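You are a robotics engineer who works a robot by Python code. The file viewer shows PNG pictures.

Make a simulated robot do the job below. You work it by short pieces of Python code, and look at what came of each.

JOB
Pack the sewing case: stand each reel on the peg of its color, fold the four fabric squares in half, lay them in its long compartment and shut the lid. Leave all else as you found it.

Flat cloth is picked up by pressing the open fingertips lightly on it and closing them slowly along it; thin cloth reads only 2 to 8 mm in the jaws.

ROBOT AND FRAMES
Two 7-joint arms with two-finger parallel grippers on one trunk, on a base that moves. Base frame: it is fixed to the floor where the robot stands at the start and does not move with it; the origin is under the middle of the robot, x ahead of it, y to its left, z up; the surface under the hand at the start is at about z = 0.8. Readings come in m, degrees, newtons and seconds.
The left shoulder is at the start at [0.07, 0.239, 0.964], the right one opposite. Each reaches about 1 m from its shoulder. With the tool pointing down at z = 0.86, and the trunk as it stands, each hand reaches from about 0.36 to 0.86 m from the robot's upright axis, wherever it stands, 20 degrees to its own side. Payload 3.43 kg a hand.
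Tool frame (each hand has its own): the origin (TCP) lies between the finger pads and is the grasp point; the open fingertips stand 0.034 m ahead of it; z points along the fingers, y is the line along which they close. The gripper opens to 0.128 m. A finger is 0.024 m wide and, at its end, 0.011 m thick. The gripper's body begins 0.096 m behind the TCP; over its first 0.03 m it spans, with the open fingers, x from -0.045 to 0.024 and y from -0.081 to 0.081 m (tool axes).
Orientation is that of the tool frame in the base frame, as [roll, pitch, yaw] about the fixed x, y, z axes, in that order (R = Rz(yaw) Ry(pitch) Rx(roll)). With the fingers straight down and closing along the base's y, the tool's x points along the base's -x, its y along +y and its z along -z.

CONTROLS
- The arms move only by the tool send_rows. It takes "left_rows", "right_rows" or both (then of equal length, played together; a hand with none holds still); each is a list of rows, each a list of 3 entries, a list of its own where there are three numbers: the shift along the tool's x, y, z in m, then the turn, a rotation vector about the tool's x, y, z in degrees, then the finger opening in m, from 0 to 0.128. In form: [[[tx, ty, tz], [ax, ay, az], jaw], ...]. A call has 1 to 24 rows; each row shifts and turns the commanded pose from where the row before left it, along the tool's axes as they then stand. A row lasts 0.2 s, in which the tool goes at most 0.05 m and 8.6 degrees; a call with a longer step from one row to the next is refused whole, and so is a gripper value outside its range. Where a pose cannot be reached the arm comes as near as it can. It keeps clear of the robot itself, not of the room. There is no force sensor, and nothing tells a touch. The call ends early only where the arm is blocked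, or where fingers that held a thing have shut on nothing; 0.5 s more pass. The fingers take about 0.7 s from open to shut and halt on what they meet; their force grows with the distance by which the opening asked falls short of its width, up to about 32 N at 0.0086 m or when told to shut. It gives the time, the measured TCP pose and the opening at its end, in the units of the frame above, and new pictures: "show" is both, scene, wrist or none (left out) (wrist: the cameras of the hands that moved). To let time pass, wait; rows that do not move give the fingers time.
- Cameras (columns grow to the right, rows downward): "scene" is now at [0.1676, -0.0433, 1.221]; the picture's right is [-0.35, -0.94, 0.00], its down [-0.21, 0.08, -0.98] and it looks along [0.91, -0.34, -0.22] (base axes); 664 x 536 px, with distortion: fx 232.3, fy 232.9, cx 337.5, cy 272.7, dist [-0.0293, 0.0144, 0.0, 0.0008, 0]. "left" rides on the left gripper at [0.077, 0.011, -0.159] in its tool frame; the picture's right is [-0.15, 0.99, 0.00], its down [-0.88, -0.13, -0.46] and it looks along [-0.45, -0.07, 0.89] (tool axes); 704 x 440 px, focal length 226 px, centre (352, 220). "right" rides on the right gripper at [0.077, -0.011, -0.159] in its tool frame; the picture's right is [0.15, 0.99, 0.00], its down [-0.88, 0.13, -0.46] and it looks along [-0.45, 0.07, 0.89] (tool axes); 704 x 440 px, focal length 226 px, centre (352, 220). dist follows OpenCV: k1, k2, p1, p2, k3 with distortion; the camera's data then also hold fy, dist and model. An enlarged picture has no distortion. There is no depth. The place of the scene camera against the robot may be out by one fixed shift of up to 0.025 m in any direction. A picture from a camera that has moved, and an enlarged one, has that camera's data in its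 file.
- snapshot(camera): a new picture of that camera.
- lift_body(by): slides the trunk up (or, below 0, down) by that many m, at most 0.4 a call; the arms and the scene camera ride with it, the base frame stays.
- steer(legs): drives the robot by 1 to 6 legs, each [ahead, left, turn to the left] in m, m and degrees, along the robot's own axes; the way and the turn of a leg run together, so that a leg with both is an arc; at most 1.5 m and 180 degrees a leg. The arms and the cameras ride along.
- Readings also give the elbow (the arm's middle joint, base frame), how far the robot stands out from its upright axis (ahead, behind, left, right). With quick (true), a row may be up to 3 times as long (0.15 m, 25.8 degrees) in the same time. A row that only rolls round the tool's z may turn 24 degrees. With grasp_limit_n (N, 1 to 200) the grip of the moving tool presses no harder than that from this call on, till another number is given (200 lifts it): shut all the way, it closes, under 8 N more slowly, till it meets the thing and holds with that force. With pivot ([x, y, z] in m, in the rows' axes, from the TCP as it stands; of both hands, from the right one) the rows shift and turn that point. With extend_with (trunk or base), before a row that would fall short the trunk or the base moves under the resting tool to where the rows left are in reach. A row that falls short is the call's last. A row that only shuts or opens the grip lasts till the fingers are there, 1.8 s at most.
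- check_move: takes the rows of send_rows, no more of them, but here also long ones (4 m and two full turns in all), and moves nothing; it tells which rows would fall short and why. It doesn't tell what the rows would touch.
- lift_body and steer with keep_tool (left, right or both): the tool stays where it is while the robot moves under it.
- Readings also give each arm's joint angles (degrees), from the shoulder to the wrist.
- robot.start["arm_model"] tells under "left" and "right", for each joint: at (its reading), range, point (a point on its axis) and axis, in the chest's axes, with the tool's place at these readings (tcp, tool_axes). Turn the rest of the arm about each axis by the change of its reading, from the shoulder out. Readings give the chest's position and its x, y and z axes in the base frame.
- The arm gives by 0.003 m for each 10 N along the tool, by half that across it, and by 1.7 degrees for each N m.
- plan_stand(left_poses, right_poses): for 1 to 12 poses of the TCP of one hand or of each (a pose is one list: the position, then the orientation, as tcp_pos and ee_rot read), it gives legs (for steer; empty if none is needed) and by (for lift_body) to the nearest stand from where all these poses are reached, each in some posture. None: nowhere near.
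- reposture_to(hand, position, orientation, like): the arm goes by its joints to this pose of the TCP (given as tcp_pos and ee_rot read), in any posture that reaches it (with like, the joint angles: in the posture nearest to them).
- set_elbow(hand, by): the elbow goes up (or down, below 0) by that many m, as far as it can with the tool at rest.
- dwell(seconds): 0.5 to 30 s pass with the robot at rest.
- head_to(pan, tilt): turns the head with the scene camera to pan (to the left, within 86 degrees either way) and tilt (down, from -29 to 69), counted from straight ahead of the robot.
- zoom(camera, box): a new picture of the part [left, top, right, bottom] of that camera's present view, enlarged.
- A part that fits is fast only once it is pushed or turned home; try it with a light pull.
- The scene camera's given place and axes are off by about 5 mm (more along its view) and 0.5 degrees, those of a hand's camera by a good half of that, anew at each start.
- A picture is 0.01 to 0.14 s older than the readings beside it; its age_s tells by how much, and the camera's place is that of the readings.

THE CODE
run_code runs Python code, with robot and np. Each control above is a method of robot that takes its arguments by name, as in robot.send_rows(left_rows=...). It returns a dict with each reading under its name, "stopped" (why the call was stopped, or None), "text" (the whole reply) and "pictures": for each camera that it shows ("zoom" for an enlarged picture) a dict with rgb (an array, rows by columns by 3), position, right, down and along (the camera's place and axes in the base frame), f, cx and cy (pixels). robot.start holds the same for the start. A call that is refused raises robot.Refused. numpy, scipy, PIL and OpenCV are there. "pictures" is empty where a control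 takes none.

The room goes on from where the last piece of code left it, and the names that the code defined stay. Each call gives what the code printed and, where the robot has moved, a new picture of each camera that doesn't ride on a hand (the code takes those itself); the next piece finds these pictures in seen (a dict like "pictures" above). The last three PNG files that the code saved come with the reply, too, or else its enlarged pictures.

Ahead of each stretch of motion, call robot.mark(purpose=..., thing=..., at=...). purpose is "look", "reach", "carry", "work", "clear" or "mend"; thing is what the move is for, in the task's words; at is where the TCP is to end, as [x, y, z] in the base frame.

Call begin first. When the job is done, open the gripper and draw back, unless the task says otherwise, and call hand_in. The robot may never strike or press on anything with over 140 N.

Request:
begin()

```text
The code runs in /workdir/runs/start0.
clock: 0.0
left_tcp_pos: [0.5225, 0.0186, 1.2033]
left_ee_rot: [180.0, -0.1, 180.0]
left_width: 0.128
left_joint angles: [154.7, 2.1, -129.7, 62.2, -21.0, 101.6, -137.4]
left_elbow: [0.272, 0.23, 1.343]
right_tcp_pos: [0.4998, -0.4648, 1.2448]
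right_ee_rot: [179.8, -0.1, 179.8]
right_width: 0.128
right_joint angles: [158.6, 1.6, 134.9, 55.8, 14.7, 107.2, 141.3]
right_elbow: [0.247, -0.274, 1.354]
trunk travel left (down, up): [-0.444, 0.496]
robot x, y, heading: [-0.0023, -0.0003, -0.1]
stands out: [0.58, 0.3, 0.32, 0.54]
chest position: [0.0032, -0.0009, 0.9637]
chest axes: [[1.0, 0.0001, -0.0033], [-0.0001, 1.0, 0.0009], [0.0033, -0.0009, 1.0]]
head pan, tilt: [-20.4, 12.6]
at 0 s; pictures: scene
```

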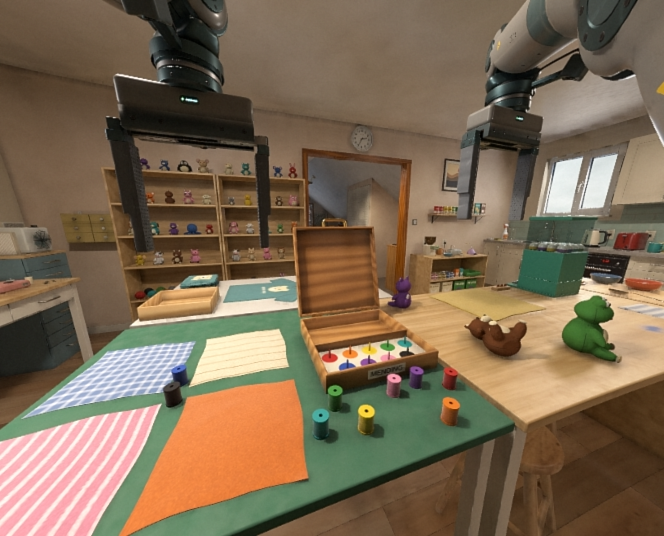

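```python
import json
s=robot.start
print({k:(v if k not in('pictures','text') else '') for k,v in s.items()})
p=s['pictures']['scene']
print({k:v for k,v in p.items() if k!='rgb'})
from PIL import Image
r=robot.zoom(camera='scene',box=[280,200,480,450])
z=r['pictures']['zoom']
print({k:v for k,v in z.items() if k!='rgb'}, z['rgb'].shape)
```

```text
{'stopped': None, 'text': '', 'clock': 0.0, 'left_tcp_pos': [0.5225, 0.0186, 1.2033], 'left_ee_rot': [180.0, -0.1, 180.0], 'left_width': 0.128, 'left_joint angles': [154.7, 2.1, -129.7, 62.2, -21.0, 101.6, -137.4], 'left_elbow': [0.272, 0.23, 1.343], 'right_tcp_pos': [0.4998, -0.4648, 1.2448], 'right_ee_rot': [179.8, -0.1, 179.8], 'right_width': 0.128, 'right_joint angles': [158.6, 1.6, 134.9, 55.8, 14.7, 107.2, 141.3], 'right_elbow': [0.247, -0.274, 1.354], 'trunk travel left (down, up)': [-0.444, 0.496], 'robot x, y, heading': [-0.0023, -0.0003, -0.1], 'stands out': [0.58, 0.3, 0.32, 0.54], 'chest position': [0.0032, -0.0009, 0.9637], 'chest axes': [[1.0, 0.0001, -0.0033], [-0.0001, 1.0, 0.0009], [0.0033, -0.0009, 1.0]], 'head pan, tilt': [-20.4, 12.6], 'pictures': '', 'arm_model': {'left': {'at': [154.72, 2.1, -129.72, 62.17, -20.98, 101.61, -137.39], 'range': [[-66.0, 170.0], [-23.0, 147.0], [-147.0, 147.0], [2.0, 144.0], [-164.0, 164.0], [-115.0, 115.0], [-172.0, 172.0]], 'point': [[0.0669, 0.1642, 0.0004], [0.0669, 0.2403, 0.0004], [0.1213, 0.2451, 0.1167], [0.2677, 0.2313, 0.3801], [0.3485, 0.1727, 0.4321], [0.5134, 0.0211, 0.4793], [0.5137, 0.021, 0.4243]], 'axis': [[0.0, -1.0, 0.0009], [-0.9056, 0.0004, 0.4241], [-0.4238, -0.0375, -0.905], [0.6867, 0.6383, -0.348], [-0.7202, 0.6624, -0.2061], [0.6766, 0.7364, 0.0025], [-0.0054, 0.0015, 1.0]], 'slides': [False, False, False, False, False, False, False], 'tcp': [0.5146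, 0.0207, 0.2433], 'tool_axes': [[-1.0, -0.0006, -0.0054], [-0.0006, 1.0, -0.0015], [0.0054, -0.0015, -1.0]]}, 'right': {'at': [158.61, 1.57, 134.93, 55.82, 14.71, 107.19, 141.27], 'range': [[-66.0, 170.0], [-23.0, 147.0], [-147.0, 147.0], [2.0, 144.0], [-164.0, 164.0], [-115.0, 115.0], [-172.0, 172.0]], 'point': [[0.0669, -0.1624, 0.0007], [0.0669, -0.2386, 0.0008], [0.1133, -0.242, 0.1206], [0.243, -0.2731, 0.3911], [0.3207, -0.3255, 0.4534], [0.4906, -0.4629, 0.5216], [0.4908, -0.4629, 0.4666]], 'axis': [[0.0, -1.0, 0.0009], [0.9323, -0.0003, -0.3617], [0.3615, -0.0266, 0.932], [0.6671, 0.7057, -0.2386], [0.742, -0.6006, 0.2979], [0.6282, 0.778, 0.0039], [0.0043, 0.0015, -1.0]], 'slides': [False, False, False, False, False, False, False], 'tcp': [0.4916, -0.4626, 0.2856], 'tool_axes': [[-1.0, 0.0033, -0.0043], [0.0033, 1.0, 0.0016], [0.0043, 0.0015, -1.0]]}}}
{'position': array([ 0.1676, -0.0433,  1.221 ]), 'right': array([-3.482e-01, -9.374e-01,  3.000e-04]), 'down': array([-0.2072,  0.0767, -0.9753]), 'along': array([ 0.9142, -0.3396, -0.2209]), 'f': 232.3, 'cx': 337.5, 'cy': 272.7, 'fy': 232.9, 'dist': array([-0.0293,  0.0144,  0.    ,  0.0008,  0.    ]), 'model': 'radial', 'age_s': 0.093}
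{'position': array([ 0.1676, -0.0433,  1.221 ]), 'right': array([-3.482e-01, -9.374e-01,  3.000e-04]), 'down': array([-0.2072,  0.0767, -0.9753]), 'along': array([ 0.9142, -0.3396, -0.2209]), 'f': 493.2, 'cx': 240.6, 'cy': 155.4, 'age_s': 0.093} (536, 664, 3)
at 0 s; pictures: 002_zoom.png
```

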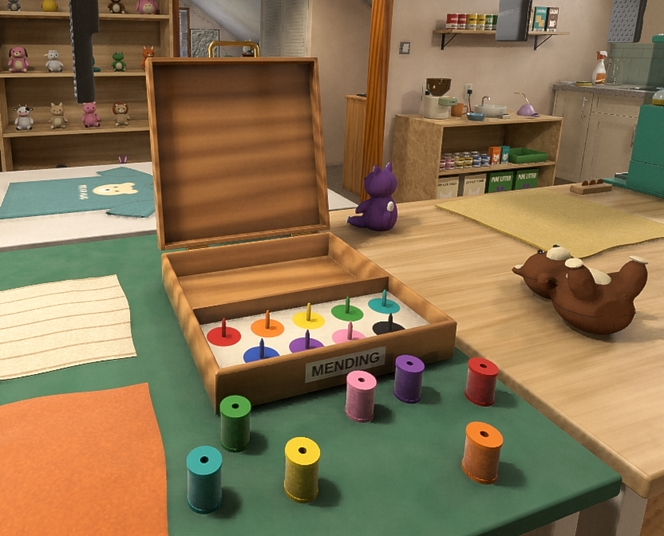

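```python
import cv2, os
def save(p,name):
    Image.fromarray(np.asarray(p['rgb']).astype(np.uint8)).save(name)
P={}
def Z(cam,box,name):
    r=robot.zoom(camera=cam,box=box)
    p=r['pictures']['zoom']; P[name]=p; save(p,name+'.png'); return p
Z('scene',[310,315,445,400],'z_case')
for c in ('left','right'):
    r=robot.snapshot(camera=c); p=r['pictures'][c]; P['h0'+c]=p; save(p,'h0'+c+'.png')
    print({k:v for k,v in p.items() if k!='rgb'})
```

```text
{'position': array([0.4445, 0.0297, 1.3625]), 'right': array([0.1454, 0.9893, 0.0012]), 'down': array([ 0.8812, -0.1301,  0.4544]), 'along': array([ 0.4497, -0.0651, -0.8908]), 'f': 225.6, 'cx': 352.0, 'cy': 220.0, 'age_s': 0.094}
{'position': array([ 0.4228, -0.4773,  1.4034]), 'right': array([-0.1437,  0.9896,  0.0045]), 'down': array([0.882 , 0.126 , 0.4542]), 'along': array([ 0.4488,  0.0692, -0.8909]), 'f': 225.6, 'cx': 352.0, 'cy': 220.0, 'age_s': 0.067}
at 0 s; pictures: z_case.png, h0left.png, h0right.png
```

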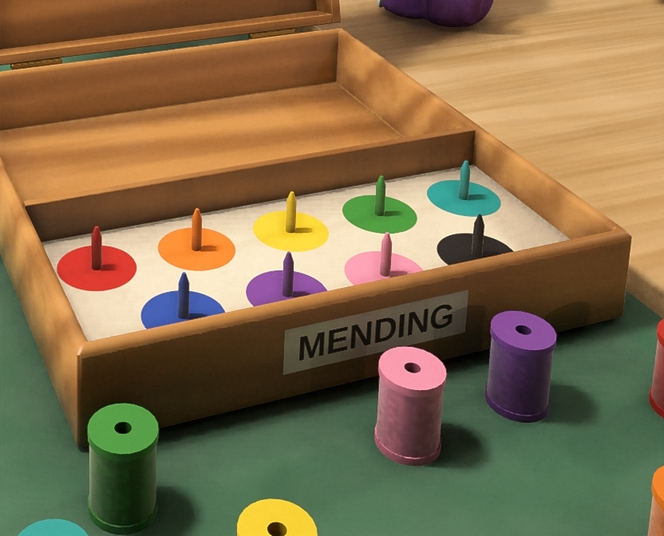

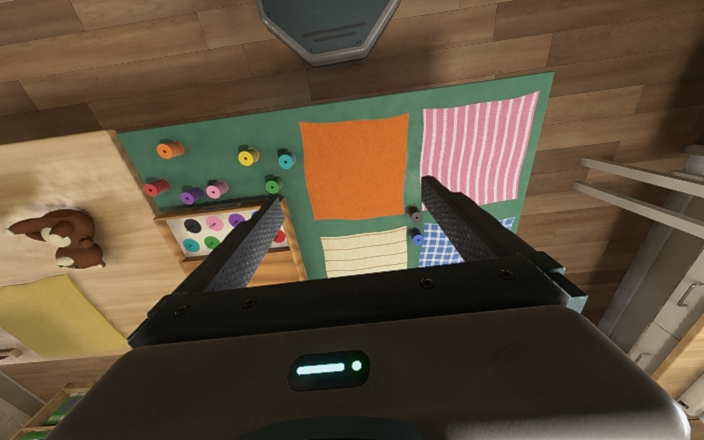

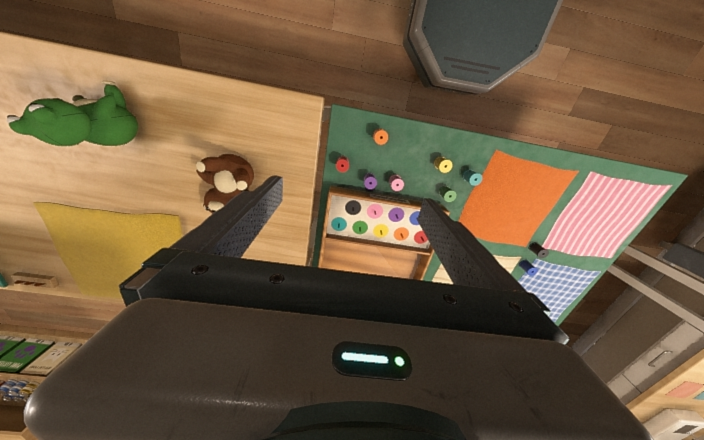

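```python
a=Z('right',[315,110,495,290],'zr0')
b=Z('left',[130,120,330,290],'zl0')
c=Z('left',[290,70,560,290],'zl1')
for p in (a,b,c): print({k:v for k,v in p.items() if k!='rgb'},p['rgb'].shape)
```

```text
{'position': array([ 0.4228, -0.4773,  1.4034]), 'right': array([-0.1437,  0.9896,  0.0045]), 'down': array([0.882 , 0.126 , 0.4542]), 'along': array([ 0.4488,  0.0692, -0.8909]), 'f': 551.6, 'cx': 222.4, 'cy': 268.9, 'age_s': 0.067} (440, 704, 3)
{'position': array([0.4445, 0.0297, 1.3625]), 'right': array([0.1454, 0.9893, 0.0012]), 'down': array([ 0.8812, -0.1301,  0.4544]), 'along': array([ 0.4497, -0.0651, -0.8908]), 'f': 584.0, 'cx': 667.8, 'cy': 258.8, 'age_s': 0.094} (440, 704, 3)
{'position': array([0.4445, 0.0297, 1.3625]), 'right': array([0.1454, 0.9893, 0.0012]), 'down': array([ 0.8812, -0.1301,  0.4544]), 'along': array([ 0.4497, -0.0651, -0.8908]), 'f': 451.3, 'cx': 206.0, 'cy': 300.0, 'age_s': 0.094} (440, 704, 3)
at 0 s; pictures: zr0.png, zl0.png, zl1.png
```

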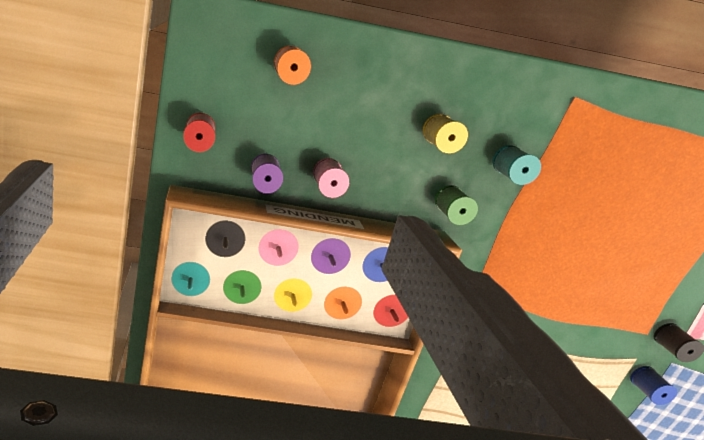

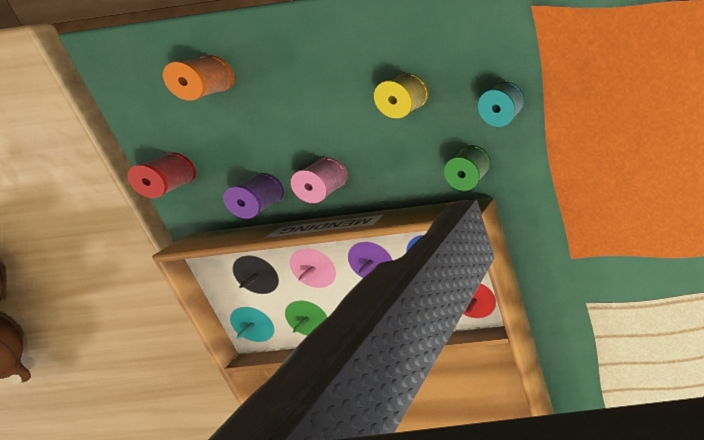

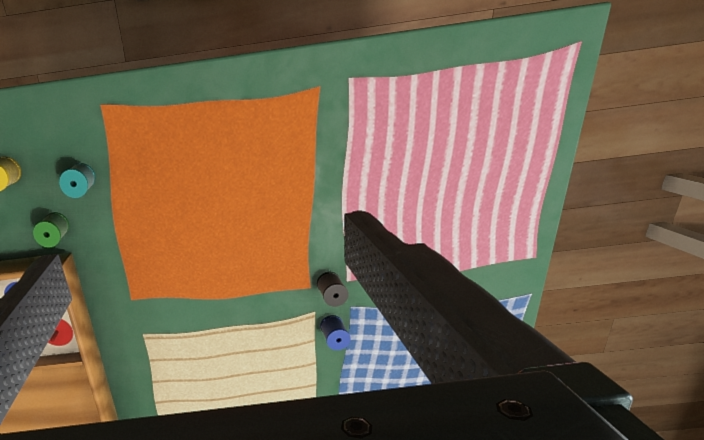

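```python
from scipy.spatial.transform import Rotation as Rot
from scipy.optimize import least_squares
np.set_printoptions(precision=4,suppress=True,linewidth=150)
def ray(p,u,v):
    f=p['f']; fy=p.get('fy',f)
    if 'dist' in p and p['dist'] is not None and np.any(p['dist']):
        K=np.array([[f,0,p['cx']],[0,fy,p['cy']],[0,0,1.]])
        x,y=cv2.undistortPoints(np.array([[[u,v]]],float),K,np.array(p['dist'],float))[0,0]
    else: x,y=(u-p['cx'])/f,(v-p['cy'])/fy
    d=np.array(p['along'])+x*np.array(p['right'])+y*np.array(p['down'])
    return np.array(p['position'],float),d/np.linalg.norm(d)
def onz(p,u,v,z):
    o,d=ray(p,u,v); return o+d*(z-o[2])/d[2]
def proj(p,X):
    X=np.asarray(X,float); q=X-p['position']
    x=q@p['right'];y=q@p['down'];z=q@p['along']
    x=x/z;y=y/z
    if 'dist' in p and np.any(p['dist']):
        k1,k2,p1,p2,k3=p['dist']; r2=x*x+y*y; g=1+k1*r2+k2*r2*r2+k3*r2**3
        x,y=x*g+2*p1*x*y+p2*(r2+2*x*x), y*g+p1*(r2+2*y*y)+2*p2*x*y
    return np.stack([p['cx']+p['f']*x,p['cy']+p.get('fy',p['f'])*y],-1)
def tri(obs):
    A=np.zeros((3,3));b=np.zeros(3);R=[]
    for p,u,v in obs:
        o,d=ray(p,u,v);M=np.eye(3)-np.outer(d,d);A+=M;b+=M@o;R.append((o,M))
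    X=np.linalg.solve(A,b)
    return X,[round(float(np.linalg.norm(M@(X-o))*1000),1) for o,M in R]
P['zs0']=z
R0=dict(orange=(294,67),red=(199,136),purple=(268,178),pink=(334,183),yellow=(452,137),teal=(525,170),green=(463,211))
L0=dict(orange=(183,81),red=(146,182),purple=(241,203),pink=(309,187),yellow=(393,100),teal=(496,108),green=(462,175))
S0=dict(orange=(484,433),red=(483,365),purple=(409,362),pink=(361,379),yellow=(302,447),teal=(204,459),green=(235,404))
for k in R0:
    print(k,*tri([(P['zr0'],*R0[k]),(P['zl0'],*L0[k])]),*tri([(P['zr0'],*R0[k]),(P['zl0'],*L0[k]),(P['zs0'],*S0[k])]))
print('black',*tri([(P['zr0'],690,351),(P['zl1'],336,296)]))
print('blue',*tri([(P['zr0'],664,395),(P['zl1'],339,341)]))
print('orange cloth corner',*tri([(P['zr0'],575,97),(P['zl1'],101,105)]))
print('orange cloth corner',*tri([(P['zr0'],648,334),(P['zl1'],310,289)]))
print('case corner',*tri([(P['zr0'],168,187),(P['zl0'],154,257)]))
print('black disc',*tri([(P['zr0'],225,238),(P['zl0'],256,275)]))
print('teal disc',*tri([(P['zr0'],190,278),(P['zl0'],252,324)]))
print('pink disc',*tri([(P['zr0'],278,246),(P['zl0'],313,268)]))
```

```text
orange [ 0.4774 -0.397   0.8438] [2.3, 2.3] [ 0.4742 -0.4008  0.8481] [5.8, 5.9, 9.9]
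red [ 0.5571 -0.479   0.8434] [1.3, 1.3] [ 0.5534 -0.4818  0.8489] [4.5, 6.4, 9.7]
purple [ 0.5903 -0.4017  0.843 ] [1.7, 1.7] [ 0.5871 -0.4046  0.8489] [3.6, 6.4, 8.4]
pink [ 0.5853 -0.3315  0.8423] [2.3, 2.3] [ 0.5825 -0.335   0.8476] [4.0, 6.3, 8.1]
yellow [ 0.5199 -0.2241  0.8431] [2.9, 2.9] [ 0.5182 -0.2281  0.8479] [4.0, 6.2, 7.1]
teal [ 0.5411 -0.1369  0.8429] [4.1, 4.1] [ 0.54   -0.1402  0.8454] [4.7, 5.4, 5.1]
green [ 0.5955 -0.1856  0.8424] [3.0, 3.0] [ 0.5938 -0.1892  0.8473] [3.3, 6.0, 6.0]
black [0.7336 0.1598 0.838 ] [4.7, 4.7]
blue [0.8041 0.163  0.8374] [4.6, 4.6]
orange cloth corner [ 0.4664 -0.0929  0.8061] [4.0, 4.0]
orange cloth corner [0.7373 0.1335 0.8006] [4.5, 4.5]
case corner [ 0.6209 -0.5045  0.8502] [6.2, 6.2]
black disc [ 0.6712 -0.4355  0.8294] [1.2, 1.2]
teal disc [ 0.7283 -0.4687  0.8285] [1.3, 1.3]
pink disc [ 0.6725 -0.3739  0.8289] [1.4, 1.4]
at 0 s; pictures: none, as the robot has not moved
```

```python
robot.mark(purpose='look',thing='sewing case, reels and fabric squares',at=[0.5225,0.0186,1.2033])
r=robot.head_to(pan=-5,tilt=38)
p=r['pictures']['scene'];P['s1']=p
print({k:v for k,v in p.items() if k!='rgb'})
a=Z('scene',[130,150,400,400],'zs1a')
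b=Z('scene',[340,130,560,330],'zs1b')
```

```text
{'position': array([ 0.1622, -0.0106,  1.1691]), 'right': array([-0.0873, -0.9962, -0.0006]), 'down': array([-0.6168,  0.0546, -0.7852]), 'along': array([ 0.7823, -0.0682, -0.6192]), 'f': 232.3, 'cx': 337.5, 'cy': 272.7, 'fy': 232.9, 'dist': array([-0.0293,  0.0144,  0.    ,  0.0008,  0.    ]), 'model': 'radial', 'age_s': 0.092}
at 1 s; pictures: scene, zs1a.png, zs1b.png
```

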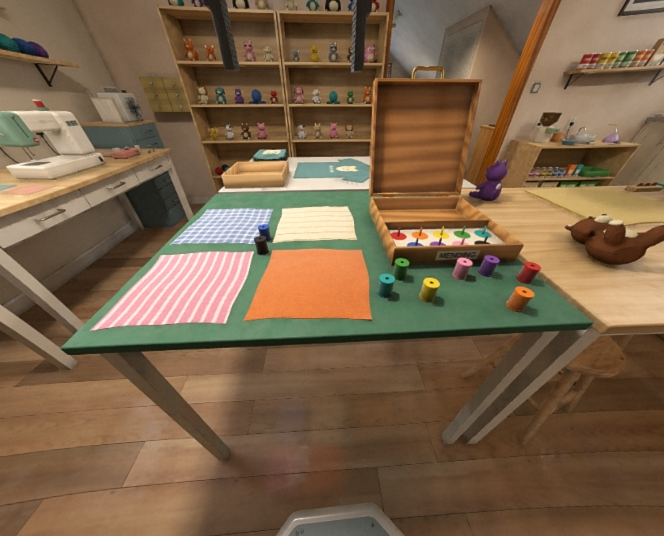

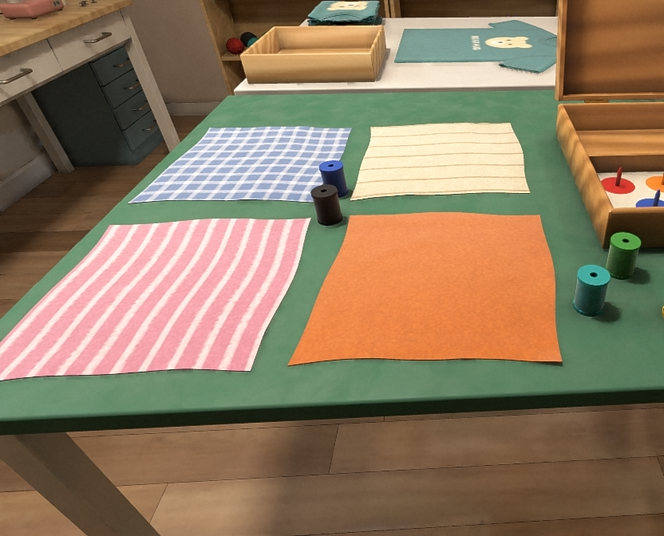

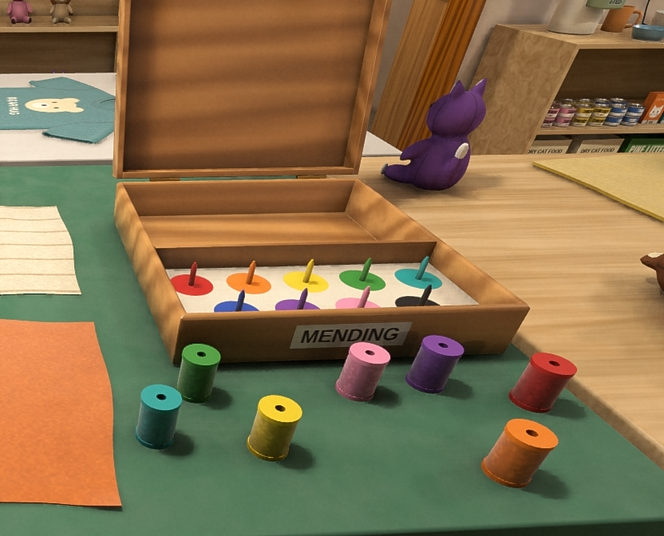

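```python
a=Z('scene',[360,55,500,215],'zs1lid')
b=Z('scene',[362,185,530,275],'zs1case')
c=Z('right',[318,175,440,275],'zr0case')
pa=P['zs1a']
for n,pts in dict(orange=[(289,365),(562,364),(541,215),(349,216)],pink=[(0,380),(251,371),(311,219),(108,225)],cream=[(350,200),(531,193),(511,123),(371,127)],blue=[(128,203),(312,203),(351,128),(210,128)]).items():
    print(n,[onz(pa,*q,0.80)[:2] for q in pts])
print([onz(P['s1'],*q,0.8) for q in [(63,348),(592,322),(218,193)]])
```

```text
orange [array([0.488 , 0.1536]), array([ 0.4662, -0.1079]), array([ 0.7295, -0.133 ]), array([0.7504, 0.1316])]
pink [array([0.4934, 0.418 ]), array([0.4838, 0.1878]), array([0.7473, 0.1825]), array([0.7564, 0.452 ])]
cream [array([0.7936, 0.136 ]), array([ 0.7902, -0.1285]), array([ 1.0533, -0.1312]), array([1.0578, 0.1319])]
blue [array([0.8133, 0.4527]), array([0.79  , 0.1892]), array([1.0564, 0.1686]), array([1.0797, 0.4305])]
[array([0.4509, 0.4714, 0.8   ]), array([ 0.4214, -0.554 ,  0.8   ]), array([1.268 , 0.4472, 0.8   ])]
at 1 s; pictures: zs1lid.png, zs1case.png, zr0case.png
```

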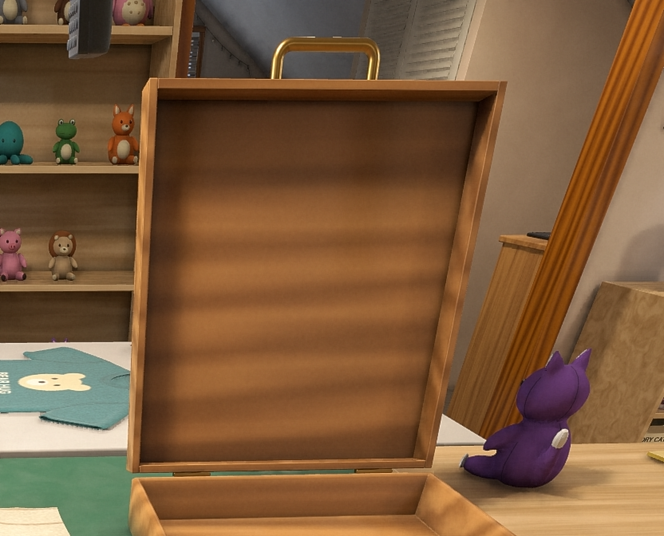

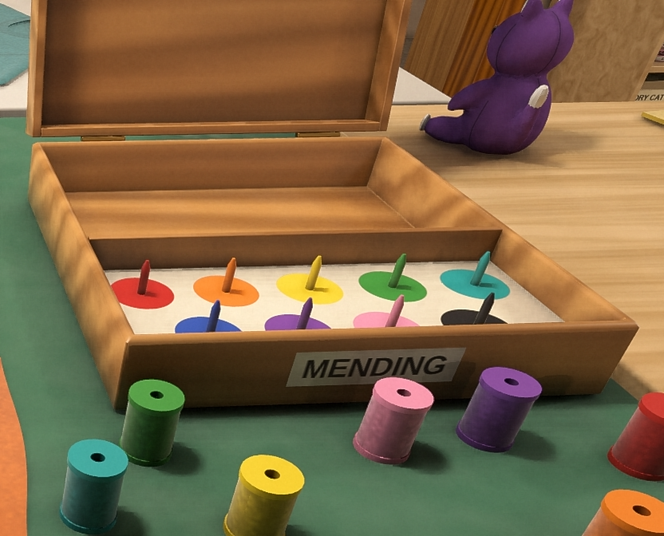

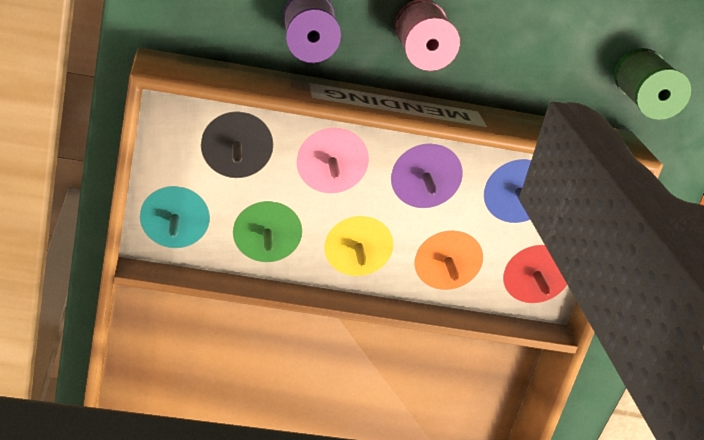

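```python
from scipy import ndimage as ndi
from PIL import ImageDraw
SIZE={'scene':(664,536),'left':(704,440),'right':(704,440)}
def zoom_at(cam,base,X,mag=6):
    W,H=SIZE[cam]; u,v=proj(base,X); w,h=W/mag,H/mag
    l=min(max(u-w/2,0),W-w); t=min(max(v-h/2,0),H-h)
    p=robot.zoom(camera=cam,box=[int(l),int(t),int(l)+int(round(w)),int(t)+int(round(h))])['pictures']['zoom']; p['cam']=cam
    return p
def crop(p,uv,r=60,s=2,marks=()):
    im=Image.fromarray(np.asarray(p['rgb']).astype(np.uint8))
    l,t=int(round(uv[0]-r)),int(round(uv[1]-r))
    c=im.crop((l,t,l+2*r,t+2*r)).resize((2*r*s,2*r*s),Image.BICUBIC); d=ImageDraw.Draw(c)
    for m in marks:
        x,y=(m[0]-l+.5)*s,(m[1]-t+.5)*s; d.line([x-5,y,x+5,y],fill=(255,255,255));d.line([x,y-5,x,y+5],fill=(255,255,255))
    return c
def sheet(ims,n,name):
    w,h=ims[0].size; rows=(len(ims)+n-1)//n
    S=Image.new('RGB',(w*n,h*rows))
    for i,c in enumerate(ims): S.paste(c,((i%n)*w,(i//n)*h))
    S.save(name)
def find_hole(p,X,rad=0.012):
    uv=proj(p,X); dist=np.dot(X-p['position'],p['along']); k=p['f']/dist
    g=np.asarray(p['rgb']).astype(float).max(2)
    s=max(0.0018*k,1)
    a=ndi.gaussian_filter(g,s); b=ndi.gaussian_filter(g,s*2.5)
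    resp=(b-a)/(b+10)
    yy,xx=np.mgrid[:g.shape[0],:g.shape[1]]
    resp[(xx-uv[0])**2+(yy-uv[1])**2>(rad*k)**2]=-9
    y0,x0=np.unravel_index(resp.argmax(),resp.shape)
    rr=np.hypot(xx-x0,yy-y0)
    top=np.median(g[(rr>0.0055*k)&(rr<0.008*k)]); dark=ndi.gaussian_filter(g,1)[y0,x0]
    m=(ndi.gaussian_filter(g,0.7)<(0.6*top+0.4*dark))&(rr<0.007*k)
    lab,n=ndi.label(m); m=lab==lab[y0,x0]
    return np.array([xx[m].mean(),yy[m].mean()]), 2*np.sqrt(m.sum()/np.pi)/k
reel=dict(orange=[0.4774,-0.397,0.8438],red=[0.5571,-0.479,0.8434],purple=[0.5903,-0.4017,0.843],pink=[0.5853,-0.3315,0.8423],yellow=[0.5199,-0.2241,0.8431],teal=[0.5411,-0.1369,0.8429],green=[0.5955,-0.1856,0.8424],black=[0.7336,0.1598,0.838],blue=[0.8041,0.163,0.8374])
reel={k:np.array(v) for k,v in reel.items()}
base={'scene':P['s1'],'left':P['h0left'],'right':P['h0right']}
OBS0={};ims=[]
for cam in ('scene','left','right'):
    for k,X in reel.items():
        p=zoom_at(cam,base[cam],X)
        uv,d=find_hole(p,X+(np.array([0,-0.004,0.006]) if cam=='scene' else 0))
        OBS0[cam,k]=(p,uv); ims.append(crop(p,uv,60,1,[uv]))
        print(cam,k,uv,round(d,4))
sheet(ims,9,'holes.png')
```

```text
scene orange [373.9296 222.0589] 0.0103
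scene red [337.9761 250.0048] 0.0091
scene purple [328.2393 262.9961] 0.0105
scene pink [323.3324 282.3636] 0.0085
scene yellow [389.573  261.1086] 0.0066
scene teal [375.5597 259.6831] 0.0064
scene green [321.1598 275.7949] 0.0101
scene black [348.5304 251.5304] 0.0056
scene blue [344.6556 246.8111] 0.0054
left orange [351.4233 221.6108] 0.0079
left red [356.2186 220.2258] 0.0076
left purple [354.1206 220.9844] 0.0074
left pink [354.4126 220.0335] 0.0075
left yellow [351.3636 216.4909] 0.0078
left teal [351.4455 218.3832] 0.0077
left green [349.0511 214.5474] 0.0075
left black [352.7188 211.2054] 0.0073
left blue [349.0684 212.4474] 0.0071
right orange [354.1911 232.9713] 0.0078
right red [355.5606 228.7045] 0.0075
right purple [350.1603 230.1224] 0.0074
right pink [350.346 229.654] 0.0075
right yellow [351.1617 231.7782] 0.0076
right teal [351.5861 233.0779] 0.0075
right green [348.3587 232.0224] 0.0074
right black [355.3986 235.027 ] 0.007
right blue [357.1221 233.626 ] 0.0068
at 1 s; pictures: holes.png
```

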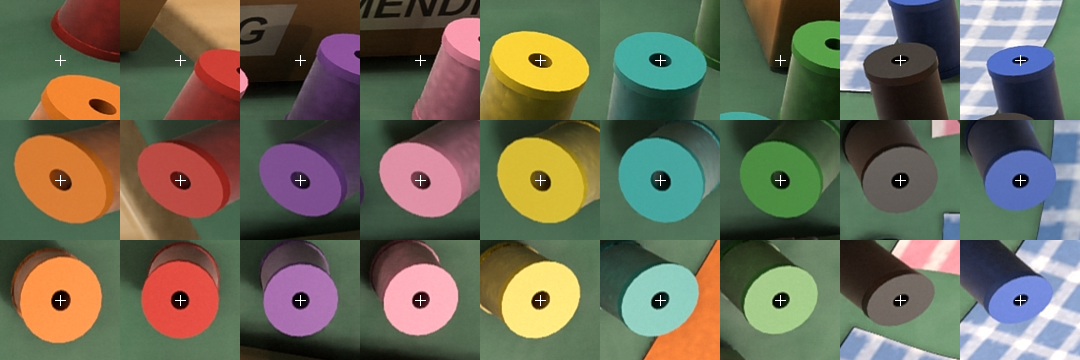

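```python
S1=dict(orange=(533,433),red=(552,361),purple=(443,345),pink=(370,353),yellow=(280,408),teal=(161,396),green=(202,354))
ims=[]
for k,uv in S1.items():
    X=onz(P['zs1b'],*uv,0.843)
    p=zoom_at('scene',base['scene'],X); uv,d=find_hole(p,X,0.005)
    OBS0['scene',k]=(p,uv); ims.append(crop(p,uv,60,1,[uv]))
sheet(ims,7,'holes.png')
# peg discs : ellipse fit on colour blobs
def find_disc(p,X,R=0.021):
    # edge points along rays on the plane z=X[2], robust circle fit in the plane
    img=np.asarray(p['rgb']).astype(float); img=ndi.gaussian_filter(img,(0.8,0.8,0))
    c=np.array(X,float)
    for it in range(3):
        pts=[]
        rs=np.linspace(R-0.007,R+0.007,71) if it==0 else np.linspace(Rf-0.003,Rf+0.003,41)
        for a in np.linspace(0,2*np.pi,72,endpoint=False):
            Q=c+np.outer(rs,[np.cos(a),np.sin(a),0]); uv=proj(p,Q)
            if uv.min()<1 or uv[:,0].max()>img.shape[1]-2 or uv[:,1].max()>img.shape[0]-2: continue
            col=np.stack([ndi.map_coordinates(img[...,i],[uv[:,1],uv[:,0]],order=1) for i in range(3)],1)
            g=np.linalg.norm(np.gradient(col,axis=0),axis=1); i=g.argmax()
            lo,hi=max(i-3,0),min(i+4,len(g)); w=g[lo:hi]**2
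            if col[-1].min()>70: pts.append(c[:2]+np.array([np.cos(a),np.sin(a)])*(rs[lo:hi]@w/w.sum()))
        pts=np.array(pts)
        f=least_squares(lambda q:np.hypot(*(pts-q[:2]).T)-q[2],[c[0],c[1],R],loss='cauchy',f_scale=0.0003)
        c[:2]=f.x[:2];Rf=f.x[2]
    return c,Rf,int((abs(f.fun)<0.0005).sum())
RD=dict(black=(237,144),pink=(333,160),purple=(427,175),teal=(175,216),green=(267,231),yellow=(358,246),orange=(448,260))
LD=dict(black=(256,275),pink=(313,268),teal=(252,324))
SD=dict(red=(141,293),orange=(226,291),yellow=(310,289),green=(393,287),teal=(475,284))
ims=[]
for cam,src,D in (('right','zr0case',RD),('left','zl0',LD),('scene','zs1case',SD)):
    for k,uv in D.items():
        X=onz(P[src],*uv,0.825); p=zoom_at(cam,base[cam],X)
        c,Rf,n=find_disc(p,X); uv=proj(p,c); OBS0[cam,'d_'+k]=(p,uv)
        print(cam,k,c,round(Rf,4),n)
        ims.append(crop(p,uv,90,1,[uv]+[proj(p,c+Rf*np.array([np.cos(a),np.sin(a),0])) for a in np.arange(0,6.28,1.047)]))
sheet(ims,5,'discs.png')
```

```text
right black [ 0.6757 -0.4347  0.825 ] 0.0231 72
right pink [ 0.6778 -0.3724  0.825 ] 0.0232 72
right purple [ 0.68   -0.3101  0.825 ] 0.0231 72
right teal [ 0.733  -0.4678  0.825 ] 0.0231 72
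right green [ 0.7352 -0.4055  0.825 ] 0.0231 72
right yellow [ 0.7374 -0.3431  0.825 ] 0.0232 72
right orange [ 0.7396 -0.2807  0.825 ] 0.0232 72
left black [ 0.6714 -0.4391  0.825 ] 0.0231 70
left pink [ 0.6726 -0.3767  0.825 ] 0.0232 70
left teal [ 0.729  -0.4714  0.825 ] 0.0231 69
scene red [ 0.7581 -0.2453  0.825 ] 0.0244 55
scene orange [ 0.756  -0.3111  0.825 ] 0.0244 67
scene yellow [ 0.7533 -0.3769  0.825 ] 0.0244 63
scene green [ 0.7511 -0.4424  0.825 ] 0.0243 62
scene teal [ 0.749  -0.5079  0.825 ] 0.0243 58
at 1 s; pictures: holes.png, discs.png
```

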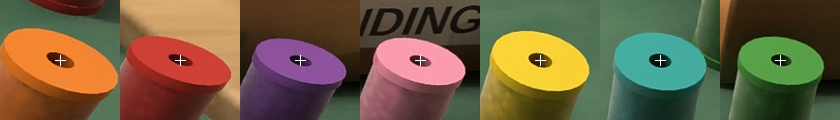

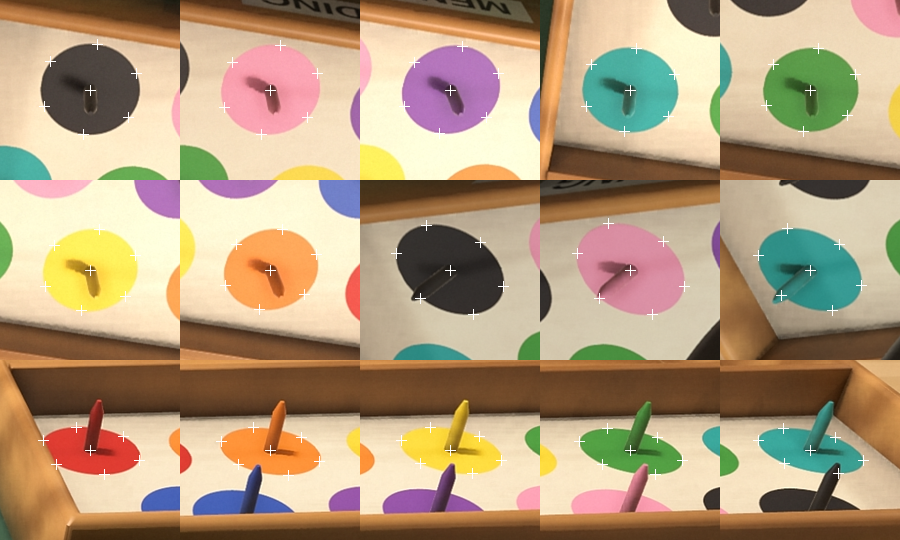

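```python
CAL={c:np.zeros(6) for c in ('left','right','scene')}; CAL['shift']=np.zeros(3)
def corr(p,cam=None,cal=None):
    cal=cal or CAL; cam=cam or p['cam']
    Rm=np.stack([p['right'],p['down'],p['along']],1); U,_,Vt=np.linalg.svd(Rm); Rm=U@Vt
    e=cal[cam]; q=dict(p)
    q['position']=np.array(p['position'])+Rm@e[3:]+(cal['shift'] if cam=='scene' else 0)
    R2=Rm@Rot.from_rotvec(e[:3]).as_matrix()
    q['right'],q['down'],q['along']=R2[:,0],R2[:,1],R2[:,2]
    return q
def slim(p,cam): 
    q={k:v for k,v in p.items() if k!='rgb'}; q['cam']=cam; return q
OBS=[(slim(p,cam),k,np.array(uv)) for (cam,k),(p,uv) in OBS0.items()]
PT={k:v.copy() for k,v in reel.items()}
for k in RD: PT['d_'+k]=onz(P['zr0case'],*RD[k],0.828)
PT['d_red']=np.array([0.738,-0.22,0.828])
def BA(OBS,PT,extra=None,verbose=True):
    names=sorted({k for _,k,_ in OBS}); idx={k:i for i,k in enumerate(names)}
    x0=np.concatenate([CAL['left'],CAL['right'],CAL['scene'],CAL['shift'],[0.843,0.828]]+[PT[k] for k in names])
    def un(x): return {'left':x[0:6],'right':x[6:12],'scene':x[12:18],'shift':x[18:21]},x[21:23],x[23:].reshape(-1,3)
    def res(x):
        cal,zz,X=un(x); r=[]
        for p,k,uv in OBS:
            q=corr(p,cal=cal); d=np.dot(X[idx[k]]-q['position'],q['along'])
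            r+=list((proj(q,X[idx[k]])-uv)/p['f']*d/0.0004)
        for c in ('left','right'): r+=list(cal[c][:3]/np.radians(0.3))+list(cal[c][3:]/0.003)
        r+=list(cal['scene'][:3]/np.radians(0.5))+list(cal['scene'][3:]/0.005)+list(cal['shift']/0.015)
        for k in names:
            if k in reel: r.append((X[idx[k]][2]-zz[0])/0.0002)
            if k.startswith('d_'): r.append((X[idx[k]][2]-zz[1])/0.0002)
        if extra: r+=extra(cal,zz,{k:X[idx[k]] for k in names})
        return np.array(r)
    f=least_squares(res,x0,x_scale=0.001,loss='soft_l1',f_scale=2)
    cal,zz,X=un(f.x)
    for c in cal: CAL[c]=cal[c].copy()
    for k in names: PT[k]=X[idx[k]].copy()
    if verbose:
        for c in ('left','right','scene'): print(c,np.degrees(CAL[c][:3]),CAL[c][3:]*1000)
        print('shift',CAL['shift']*1000,'z',zz,'rms mm',np.sqrt(np.mean(f.fun[:2*len(OBS)]**2))*0.4)
    return f
f=BA(OBS,PT)
for k,v in PT.items(): print(k,v)
```

```text
left [-0.056  -0.041   0.2358] [-0.2774  1.3186  0.7585]
right [ 0.2032  0.0796 -0.4412] [ 0.4309 -1.3516 -1.4775]
scene [ 0.1053  0.0394 -0.2345] [-1.0269  0.6059  1.943 ]
shift [ 11.6668   8.6202 -17.1635] z [0.8423 0.8306] rms mm 0.03842139343930831
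orange [ 0.4756 -0.3977  0.8423]
red [ 0.5555 -0.4793  0.8424]
purple [ 0.5886 -0.4018  0.8423]
pink [ 0.5831 -0.3317  0.8424]
yellow [ 0.5179 -0.2246  0.8423]
teal [ 0.5389 -0.1369  0.8424]
green [ 0.5927 -0.1859  0.8423]
black [0.728  0.1571 0.8423]
blue [0.7965 0.1596 0.8424]
d_black [ 0.6691 -0.4347  0.8306]
d_pink [ 0.6706 -0.3731  0.8306]
d_purple [ 0.6723 -0.3114  0.8306]
d_teal [ 0.726  -0.467   0.8306]
d_green [ 0.7276 -0.4053  0.8306]
d_yellow [ 0.7292 -0.3437  0.8306]
d_orange [ 0.7309 -0.282   0.8306]
d_red [ 0.7325 -0.2203  0.8306]
at 1 s; pictures: none, as the robot has not moved
```

```python
print(robot.snapshot(camera='scene')['text'][:900])
cs=lambda n:corr(P[n],'scene'); cr=lambda n:corr(P[n],'right'); cl=lambda n:corr(P[n],'left')
print('FR top',*tri([(cs('zs1case'),638,327),(cr('zr0case'),131,75),(cl('zl0'),154,257)]))
print('FL top',*tri([(cs('zs1case'),127,343),(cr('zr0case'),662,165),(cl('zl0'),494,198)]))
print('divider R',*tri([(cs('zs1case'),499,231),(cr('zr0case'),115,277)]))
print('divider L',*tri([(cs('zs1case'),90,239),(cr('zr0case'),576,350)]))
print('cloth corners')
print(*tri([(cs('zs1a'),562,364),(cr('zr0'),575,97),(cl('zl1'),101,105)]))
print(*tri([(cs('zs1a'),349,216),(cr('zr0'),648,334),(cl('zl1'),310,289)]))
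print(*tri([(cs('zs1a'),289,365),(cl('zl1'),320,87)]))
print(*tri([(cs('zs1a'),251,371),(cl('zl1'),349,78)]))
print(*tri([(cs('zs1a'),108,225),(cl('zl1'),535,257)]))
Z('scene',[365,180,425,230],'zsBL');Z('scene',[440,180,500,230],'zsBR');Z('scene',[415,58,490,118],'zsTop')
```

```text
taken
FR top [ 0.6253 -0.5043  0.8529] [0.6, 0.7, 1.0]
FL top [ 0.6281 -0.1714  0.8495] [7.9, 7.7, 13.8]
divider R [ 0.7633 -0.4999  0.8533] [0.1, 0.1]
divider L [ 0.772  -0.189   0.8553] [0.8, 0.8]
cloth corners
[ 0.4637 -0.0932  0.8028] [1.0, 0.8, 0.5]
[0.7332 0.133  0.8013] [0.9, 0.9, 1.6]
[0.4831 0.154  0.8014] [0.7, 0.7]
[0.4788 0.1864 0.8015] [0.7, 0.7]
[0.7307 0.4304 0.804 ] [1.0, 1.0]
at 1 s; pictures: zsBL.png, zsBR.png, zsTop.png
```

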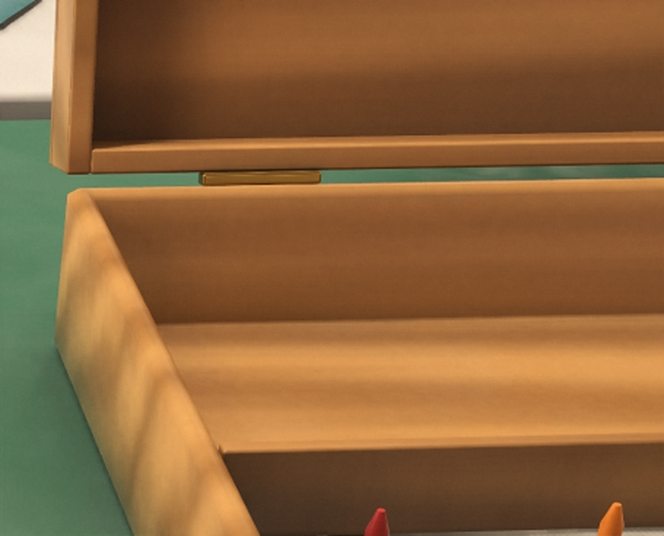

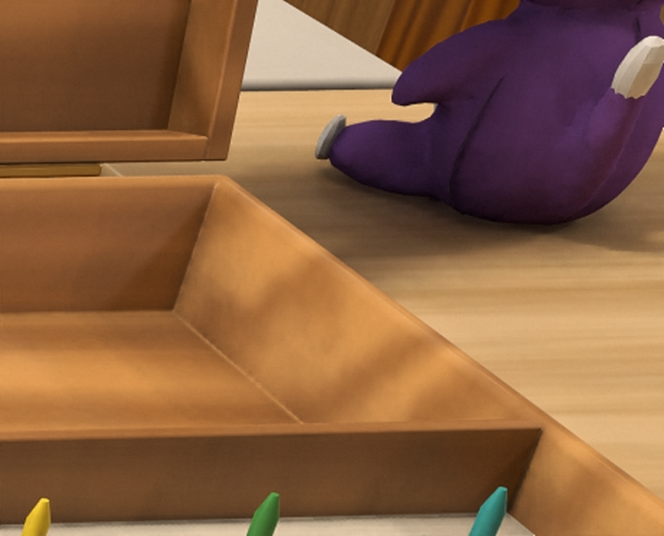

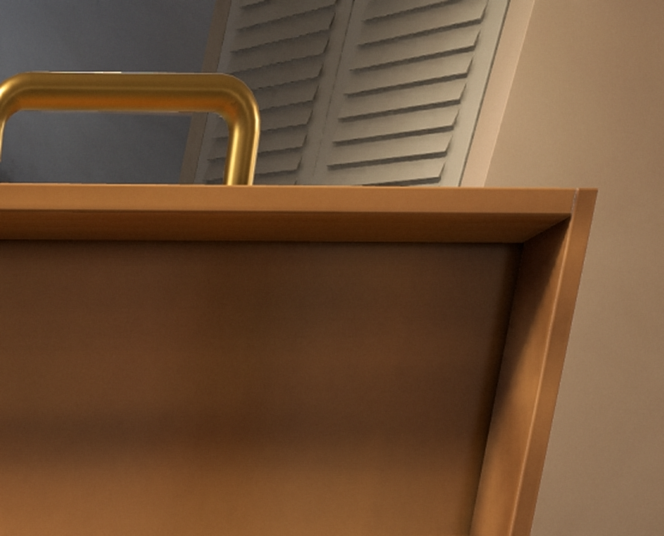

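```python
yaw=-np.arctan(0.0065/0.2467); CU=np.array([np.cos(yaw),np.sin(yaw),0]); CV=np.array([-np.sin(yaw),np.cos(yaw),0]); C0=PT['d_yellow']*[1,1,0]
tocase=lambda X:np.array([(X-C0)@CU,(X-C0)@CV,X[2]])
def onplane(p,u,v,n,X0):
    o,d=ray(p,u,v); return o+d*((X0-o)@n)/(d@n)
print(np.degrees(yaw))
for k in PT:
    if k.startswith('d_'): print(k,tocase(PT[k]))
for zt in (0.854,):
  for n,nm,uv in [('zs1case','FR',(638,327)),('zs1case','FL',(125,343)),('zs1case','divR',(499,231)),('zs1case','divL',(90,239)),('zsBL','BLin',(90,196)),('zsBL','BLout',(68,190)),('zsBR','BRin',(218,184)),('zsBR','BRout',(229,176)),('zs1case','FLin',(135,335)),('zs1case','FRin',(617,321))]:
    print(nm,tocase(onz(cs(n),*uv,zt)))
print('floor BR', tocase(onplane(cs('zsBR'),174,310,CV,C0-0.155*CV)))
print('BL bottom',tocase(onplane(cs('zsBL'),56,345,CV,C0+0.163*CV)))
print('FL bottom',tocase(onplane(cs('zs1case'),115,411,CV,C0+0.163*CV)))
print('lid TR',tocase(onplane(cs('zsTop'),598,189,CV,C0-0.163*CV)), 'lid BR',tocase(onplane(cs('zsBR'),227,160,CV,C0-0.163*CV)))
print('lid TL',tocase(onplane(cs('zs1lid'),149,78,CV,C0+0.163*CV)),'lid TL back',tocase(onplane(cs('zs1lid'),142,90,CV,C0+0.163*CV)), 'lid BL',tocase(onplane(cs('zsBL'),69,174,CV,C0+0.163*CV)),tocase(onplane(cs('zsBL'),50,163,CV,C0+0.163*CV)))
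print('lid inner TR',tocase(onplane(cs('zsTop'),571,214,CV,C0-0.155*CV)),tocase(onplane(cs('zsTop'),522,243,CV,C0-0.155*CV)))
print('peg tips')
for k,uv in dict(red=(147,260),orange=(233,257),yellow=(320,255),green=(404,253),teal=(488,251),purple=(309,297),pink=(402,295),black=(492,293)).items():
    print(k,tocase(onplane(cs('zs1case'),*uv,CU,PT['d_'+k])))
print('blue',tocase(onplane(cs('zs1case'),218,300,CU,PT['d_pink'])))
for k in ('yellow','teal','orange'):
    p=corr(OBS0['right',k][0],'right'); c,Rf,n=find_disc(p,PT[k],0.016); print(k,c,Rf,n)
print('reel bottom',onplane(cs('zs1b'),269,460,np.array([0.87,-0.49,0]),PT['yellow']-0.017*np.array([0.87,-0.49,0])))
for nm,uv in dict(hl=(272,78),hr=(378,78),htl=(278,38),htr=(378,38)).items(): print(nm,tocase(onplane(cs('zs1lid'),*uv,CU,C0+0.30*CU)))
```

```text
-1.5092680315199618
d_black [-0.0577 -0.0926  0.8306]
d_pink [-0.0578 -0.0309  0.8306]
d_purple [-0.0578  0.0308  0.8306]
d_teal [ 0.0001 -0.1233  0.8306]
d_green [ 0.0001 -0.0616  0.8306]
d_yellow [0.     0.     0.8306]
d_orange [0.0001 0.0617 0.8306]
d_red [0.0001 0.1234 0.8306]
FR [-0.101  -0.1624  0.854 ]
FL [-0.102   0.1648  0.854 ]
divR [ 0.0369 -0.154   0.854 ]
divL [0.0399 0.1548 0.854 ]
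BLin [0.229  0.1575 0.854 ]
BLout [0.2348 0.1638 0.854 ]
BRin [ 0.2272 -0.1579  0.854 ]
BRout [ 0.2344 -0.1653  0.854 ]
FLin [-0.0932  0.1563  0.854 ]
FRin [-0.0933 -0.1542  0.854 ]
floor BR [ 0.2236 -0.155   0.8113]
BL bottom [0.2349 0.163  0.7998]
FL bottom [-0.1012  0.163   0.8017]
lid TR [ 0.3156 -0.163   1.1826] lid BR [ 0.2349 -0.163   0.8593]
lid TL [0.326  0.163  1.1835] lid TL back [0.3567 0.163  1.1761] lid BL [0.2395 0.163  0.8576] [0.2734 0.163  0.8492]
lid inner TR [ 0.3136 -0.155   1.1759] [ 0.3405 -0.155   1.1687]
peg tips
red [0.0001 0.1237 0.8565]
orange [0.0001 0.0625 0.8572]
yellow [ 0.     -0.0001  0.8571]
green [ 0.0001 -0.0612  0.8569]
teal [ 0.0001 -0.1228  0.8568]
purple [-0.0578  0.032   0.8569]
pink [-0.0578 -0.0307  0.8565]
black [-0.0577 -0.0921  0.8561]
blue [-0.0578  0.0926  0.8566]
yellow [ 0.518  -0.2245  0.8423] 0.01593079214073796 52
teal [ 0.5389 -0.137   0.8424] 0.015851055568328738 25
orange [ 0.4757 -0.3976  0.8423] 0.01593065921262483 52
reel bottom [ 0.5015 -0.2192  0.8031]
hl [0.3    0.0592 1.1831]
hr [ 0.3    -0.0357  1.1836]
htl [0.3    0.0594 1.2092]
htr [ 0.3    -0.0279  1.2098]
at 1 s; pictures: none, as the robot has not moved
```

```python
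AM=s['arm_model']
def fk(h,q,full=False):
    m=AM[h]; R=np.eye(3); t=np.zeros(3); pts=[];axs=[]
    for i in range(7):
        p=np.array(m['point'][i]); a=np.array(m['axis'][i]); a=a/np.linalg.norm(a)
        pts.append(R@p+t); axs.append(R@a)
        Ri=Rot.from_rotvec(a*np.radians(q[i]-m['at'][i])).as_matrix()
        t=R@(p-Ri@p)+t; R=R@Ri
    X=R@np.array(m['tcp'])+t; T=R@np.array(m['tool_axes']).T
    return (X,T,np.array(pts),np.array(axs)) if full else (X,T)
print(fk('right',AM['right']['at'])); print(Rot.from_euler('xyz',s['right_ee_rot'],degrees=True).as_matrix())
def ik(h,X,T,q0,iters=60):
    q=np.array(q0,float); rg=np.array(AM[h]['range'])
    for it in range(iters):
        x,t,pts,axs=fk(h,q,True)
        e=np.r_[X-x,0.3*Rot.from_matrix(T@t.T).as_rotvec()]
        if np.linalg.norm(e)<2e-4: break
        J=np.vstack([np.cross(axs,x-pts).T,0.3*axs.T])
        mid=rg.mean(1);half=(rg[:,1]-rg[:,0])/2; w=np.clip(1-((q-mid)/half)**8,0.02,1)
        dq=w*(J.T@np.linalg.solve((J*w)@J.T+1e-4*np.eye(6),e))
        dq=np.degrees(dq); dq*=min(1,12/abs(dq).max())
        q=np.clip(q+dq,rg[:,0]+1,rg[:,1]-1)
    return q,np.linalg.norm(e)
def Rdown(yaw=0): return Rot.from_euler('z',yaw,degrees=True).as_matrix()@np.diag([-1.,1,-1])
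def eul(T): return Rot.from_matrix(T).as_euler('xyz',degrees=True)
def pose(X,T): return [float(v) for v in X]+[float(v) for v in eul(T)]
PT['d_blue']=C0-0.0578*CU+0.0926*CV+[0,0,0.8306]
rp=[pose(PT[k]+[0,0,0.012],Rdown()) for k in ('orange','red','teal','black','blue')]+[pose(PT['d_'+k]+[0,0,0.056],Rdown()) for k in ('teal','red','black')]
print(robot.plan_stand(right_poses=rp)['text'])
for h in('left','right'):
    m=AM[h]; pts=np.array(m['point']); print(np.linalg.norm(np.diff(np.vstack([pts,m['tcp']]),axis=0),axis=1))
```

```text
(array([ 0.4916, -0.4626,  0.2856]), array([[-1.    ,  0.0033,  0.0043],
       [ 0.0033,  1.    ,  0.0015],
       [-0.0043,  0.0016, -1.    ]]))
[[-1.      0.0035 -0.0017]
 [ 0.0035  1.      0.0035]
 [ 0.0017  0.0035 -1.    ]]
legs: [[0.075, 0.075, 0.0], [0.0, 0.0, 30.0]]
by: 0.0
[0.0761 0.1285 0.3017 0.1125 0.2289 0.055  0.181 ]
[0.0762 0.1285 0.3016 0.1125 0.2289 0.055  0.181 ]
at 1 s; pictures: scene
```

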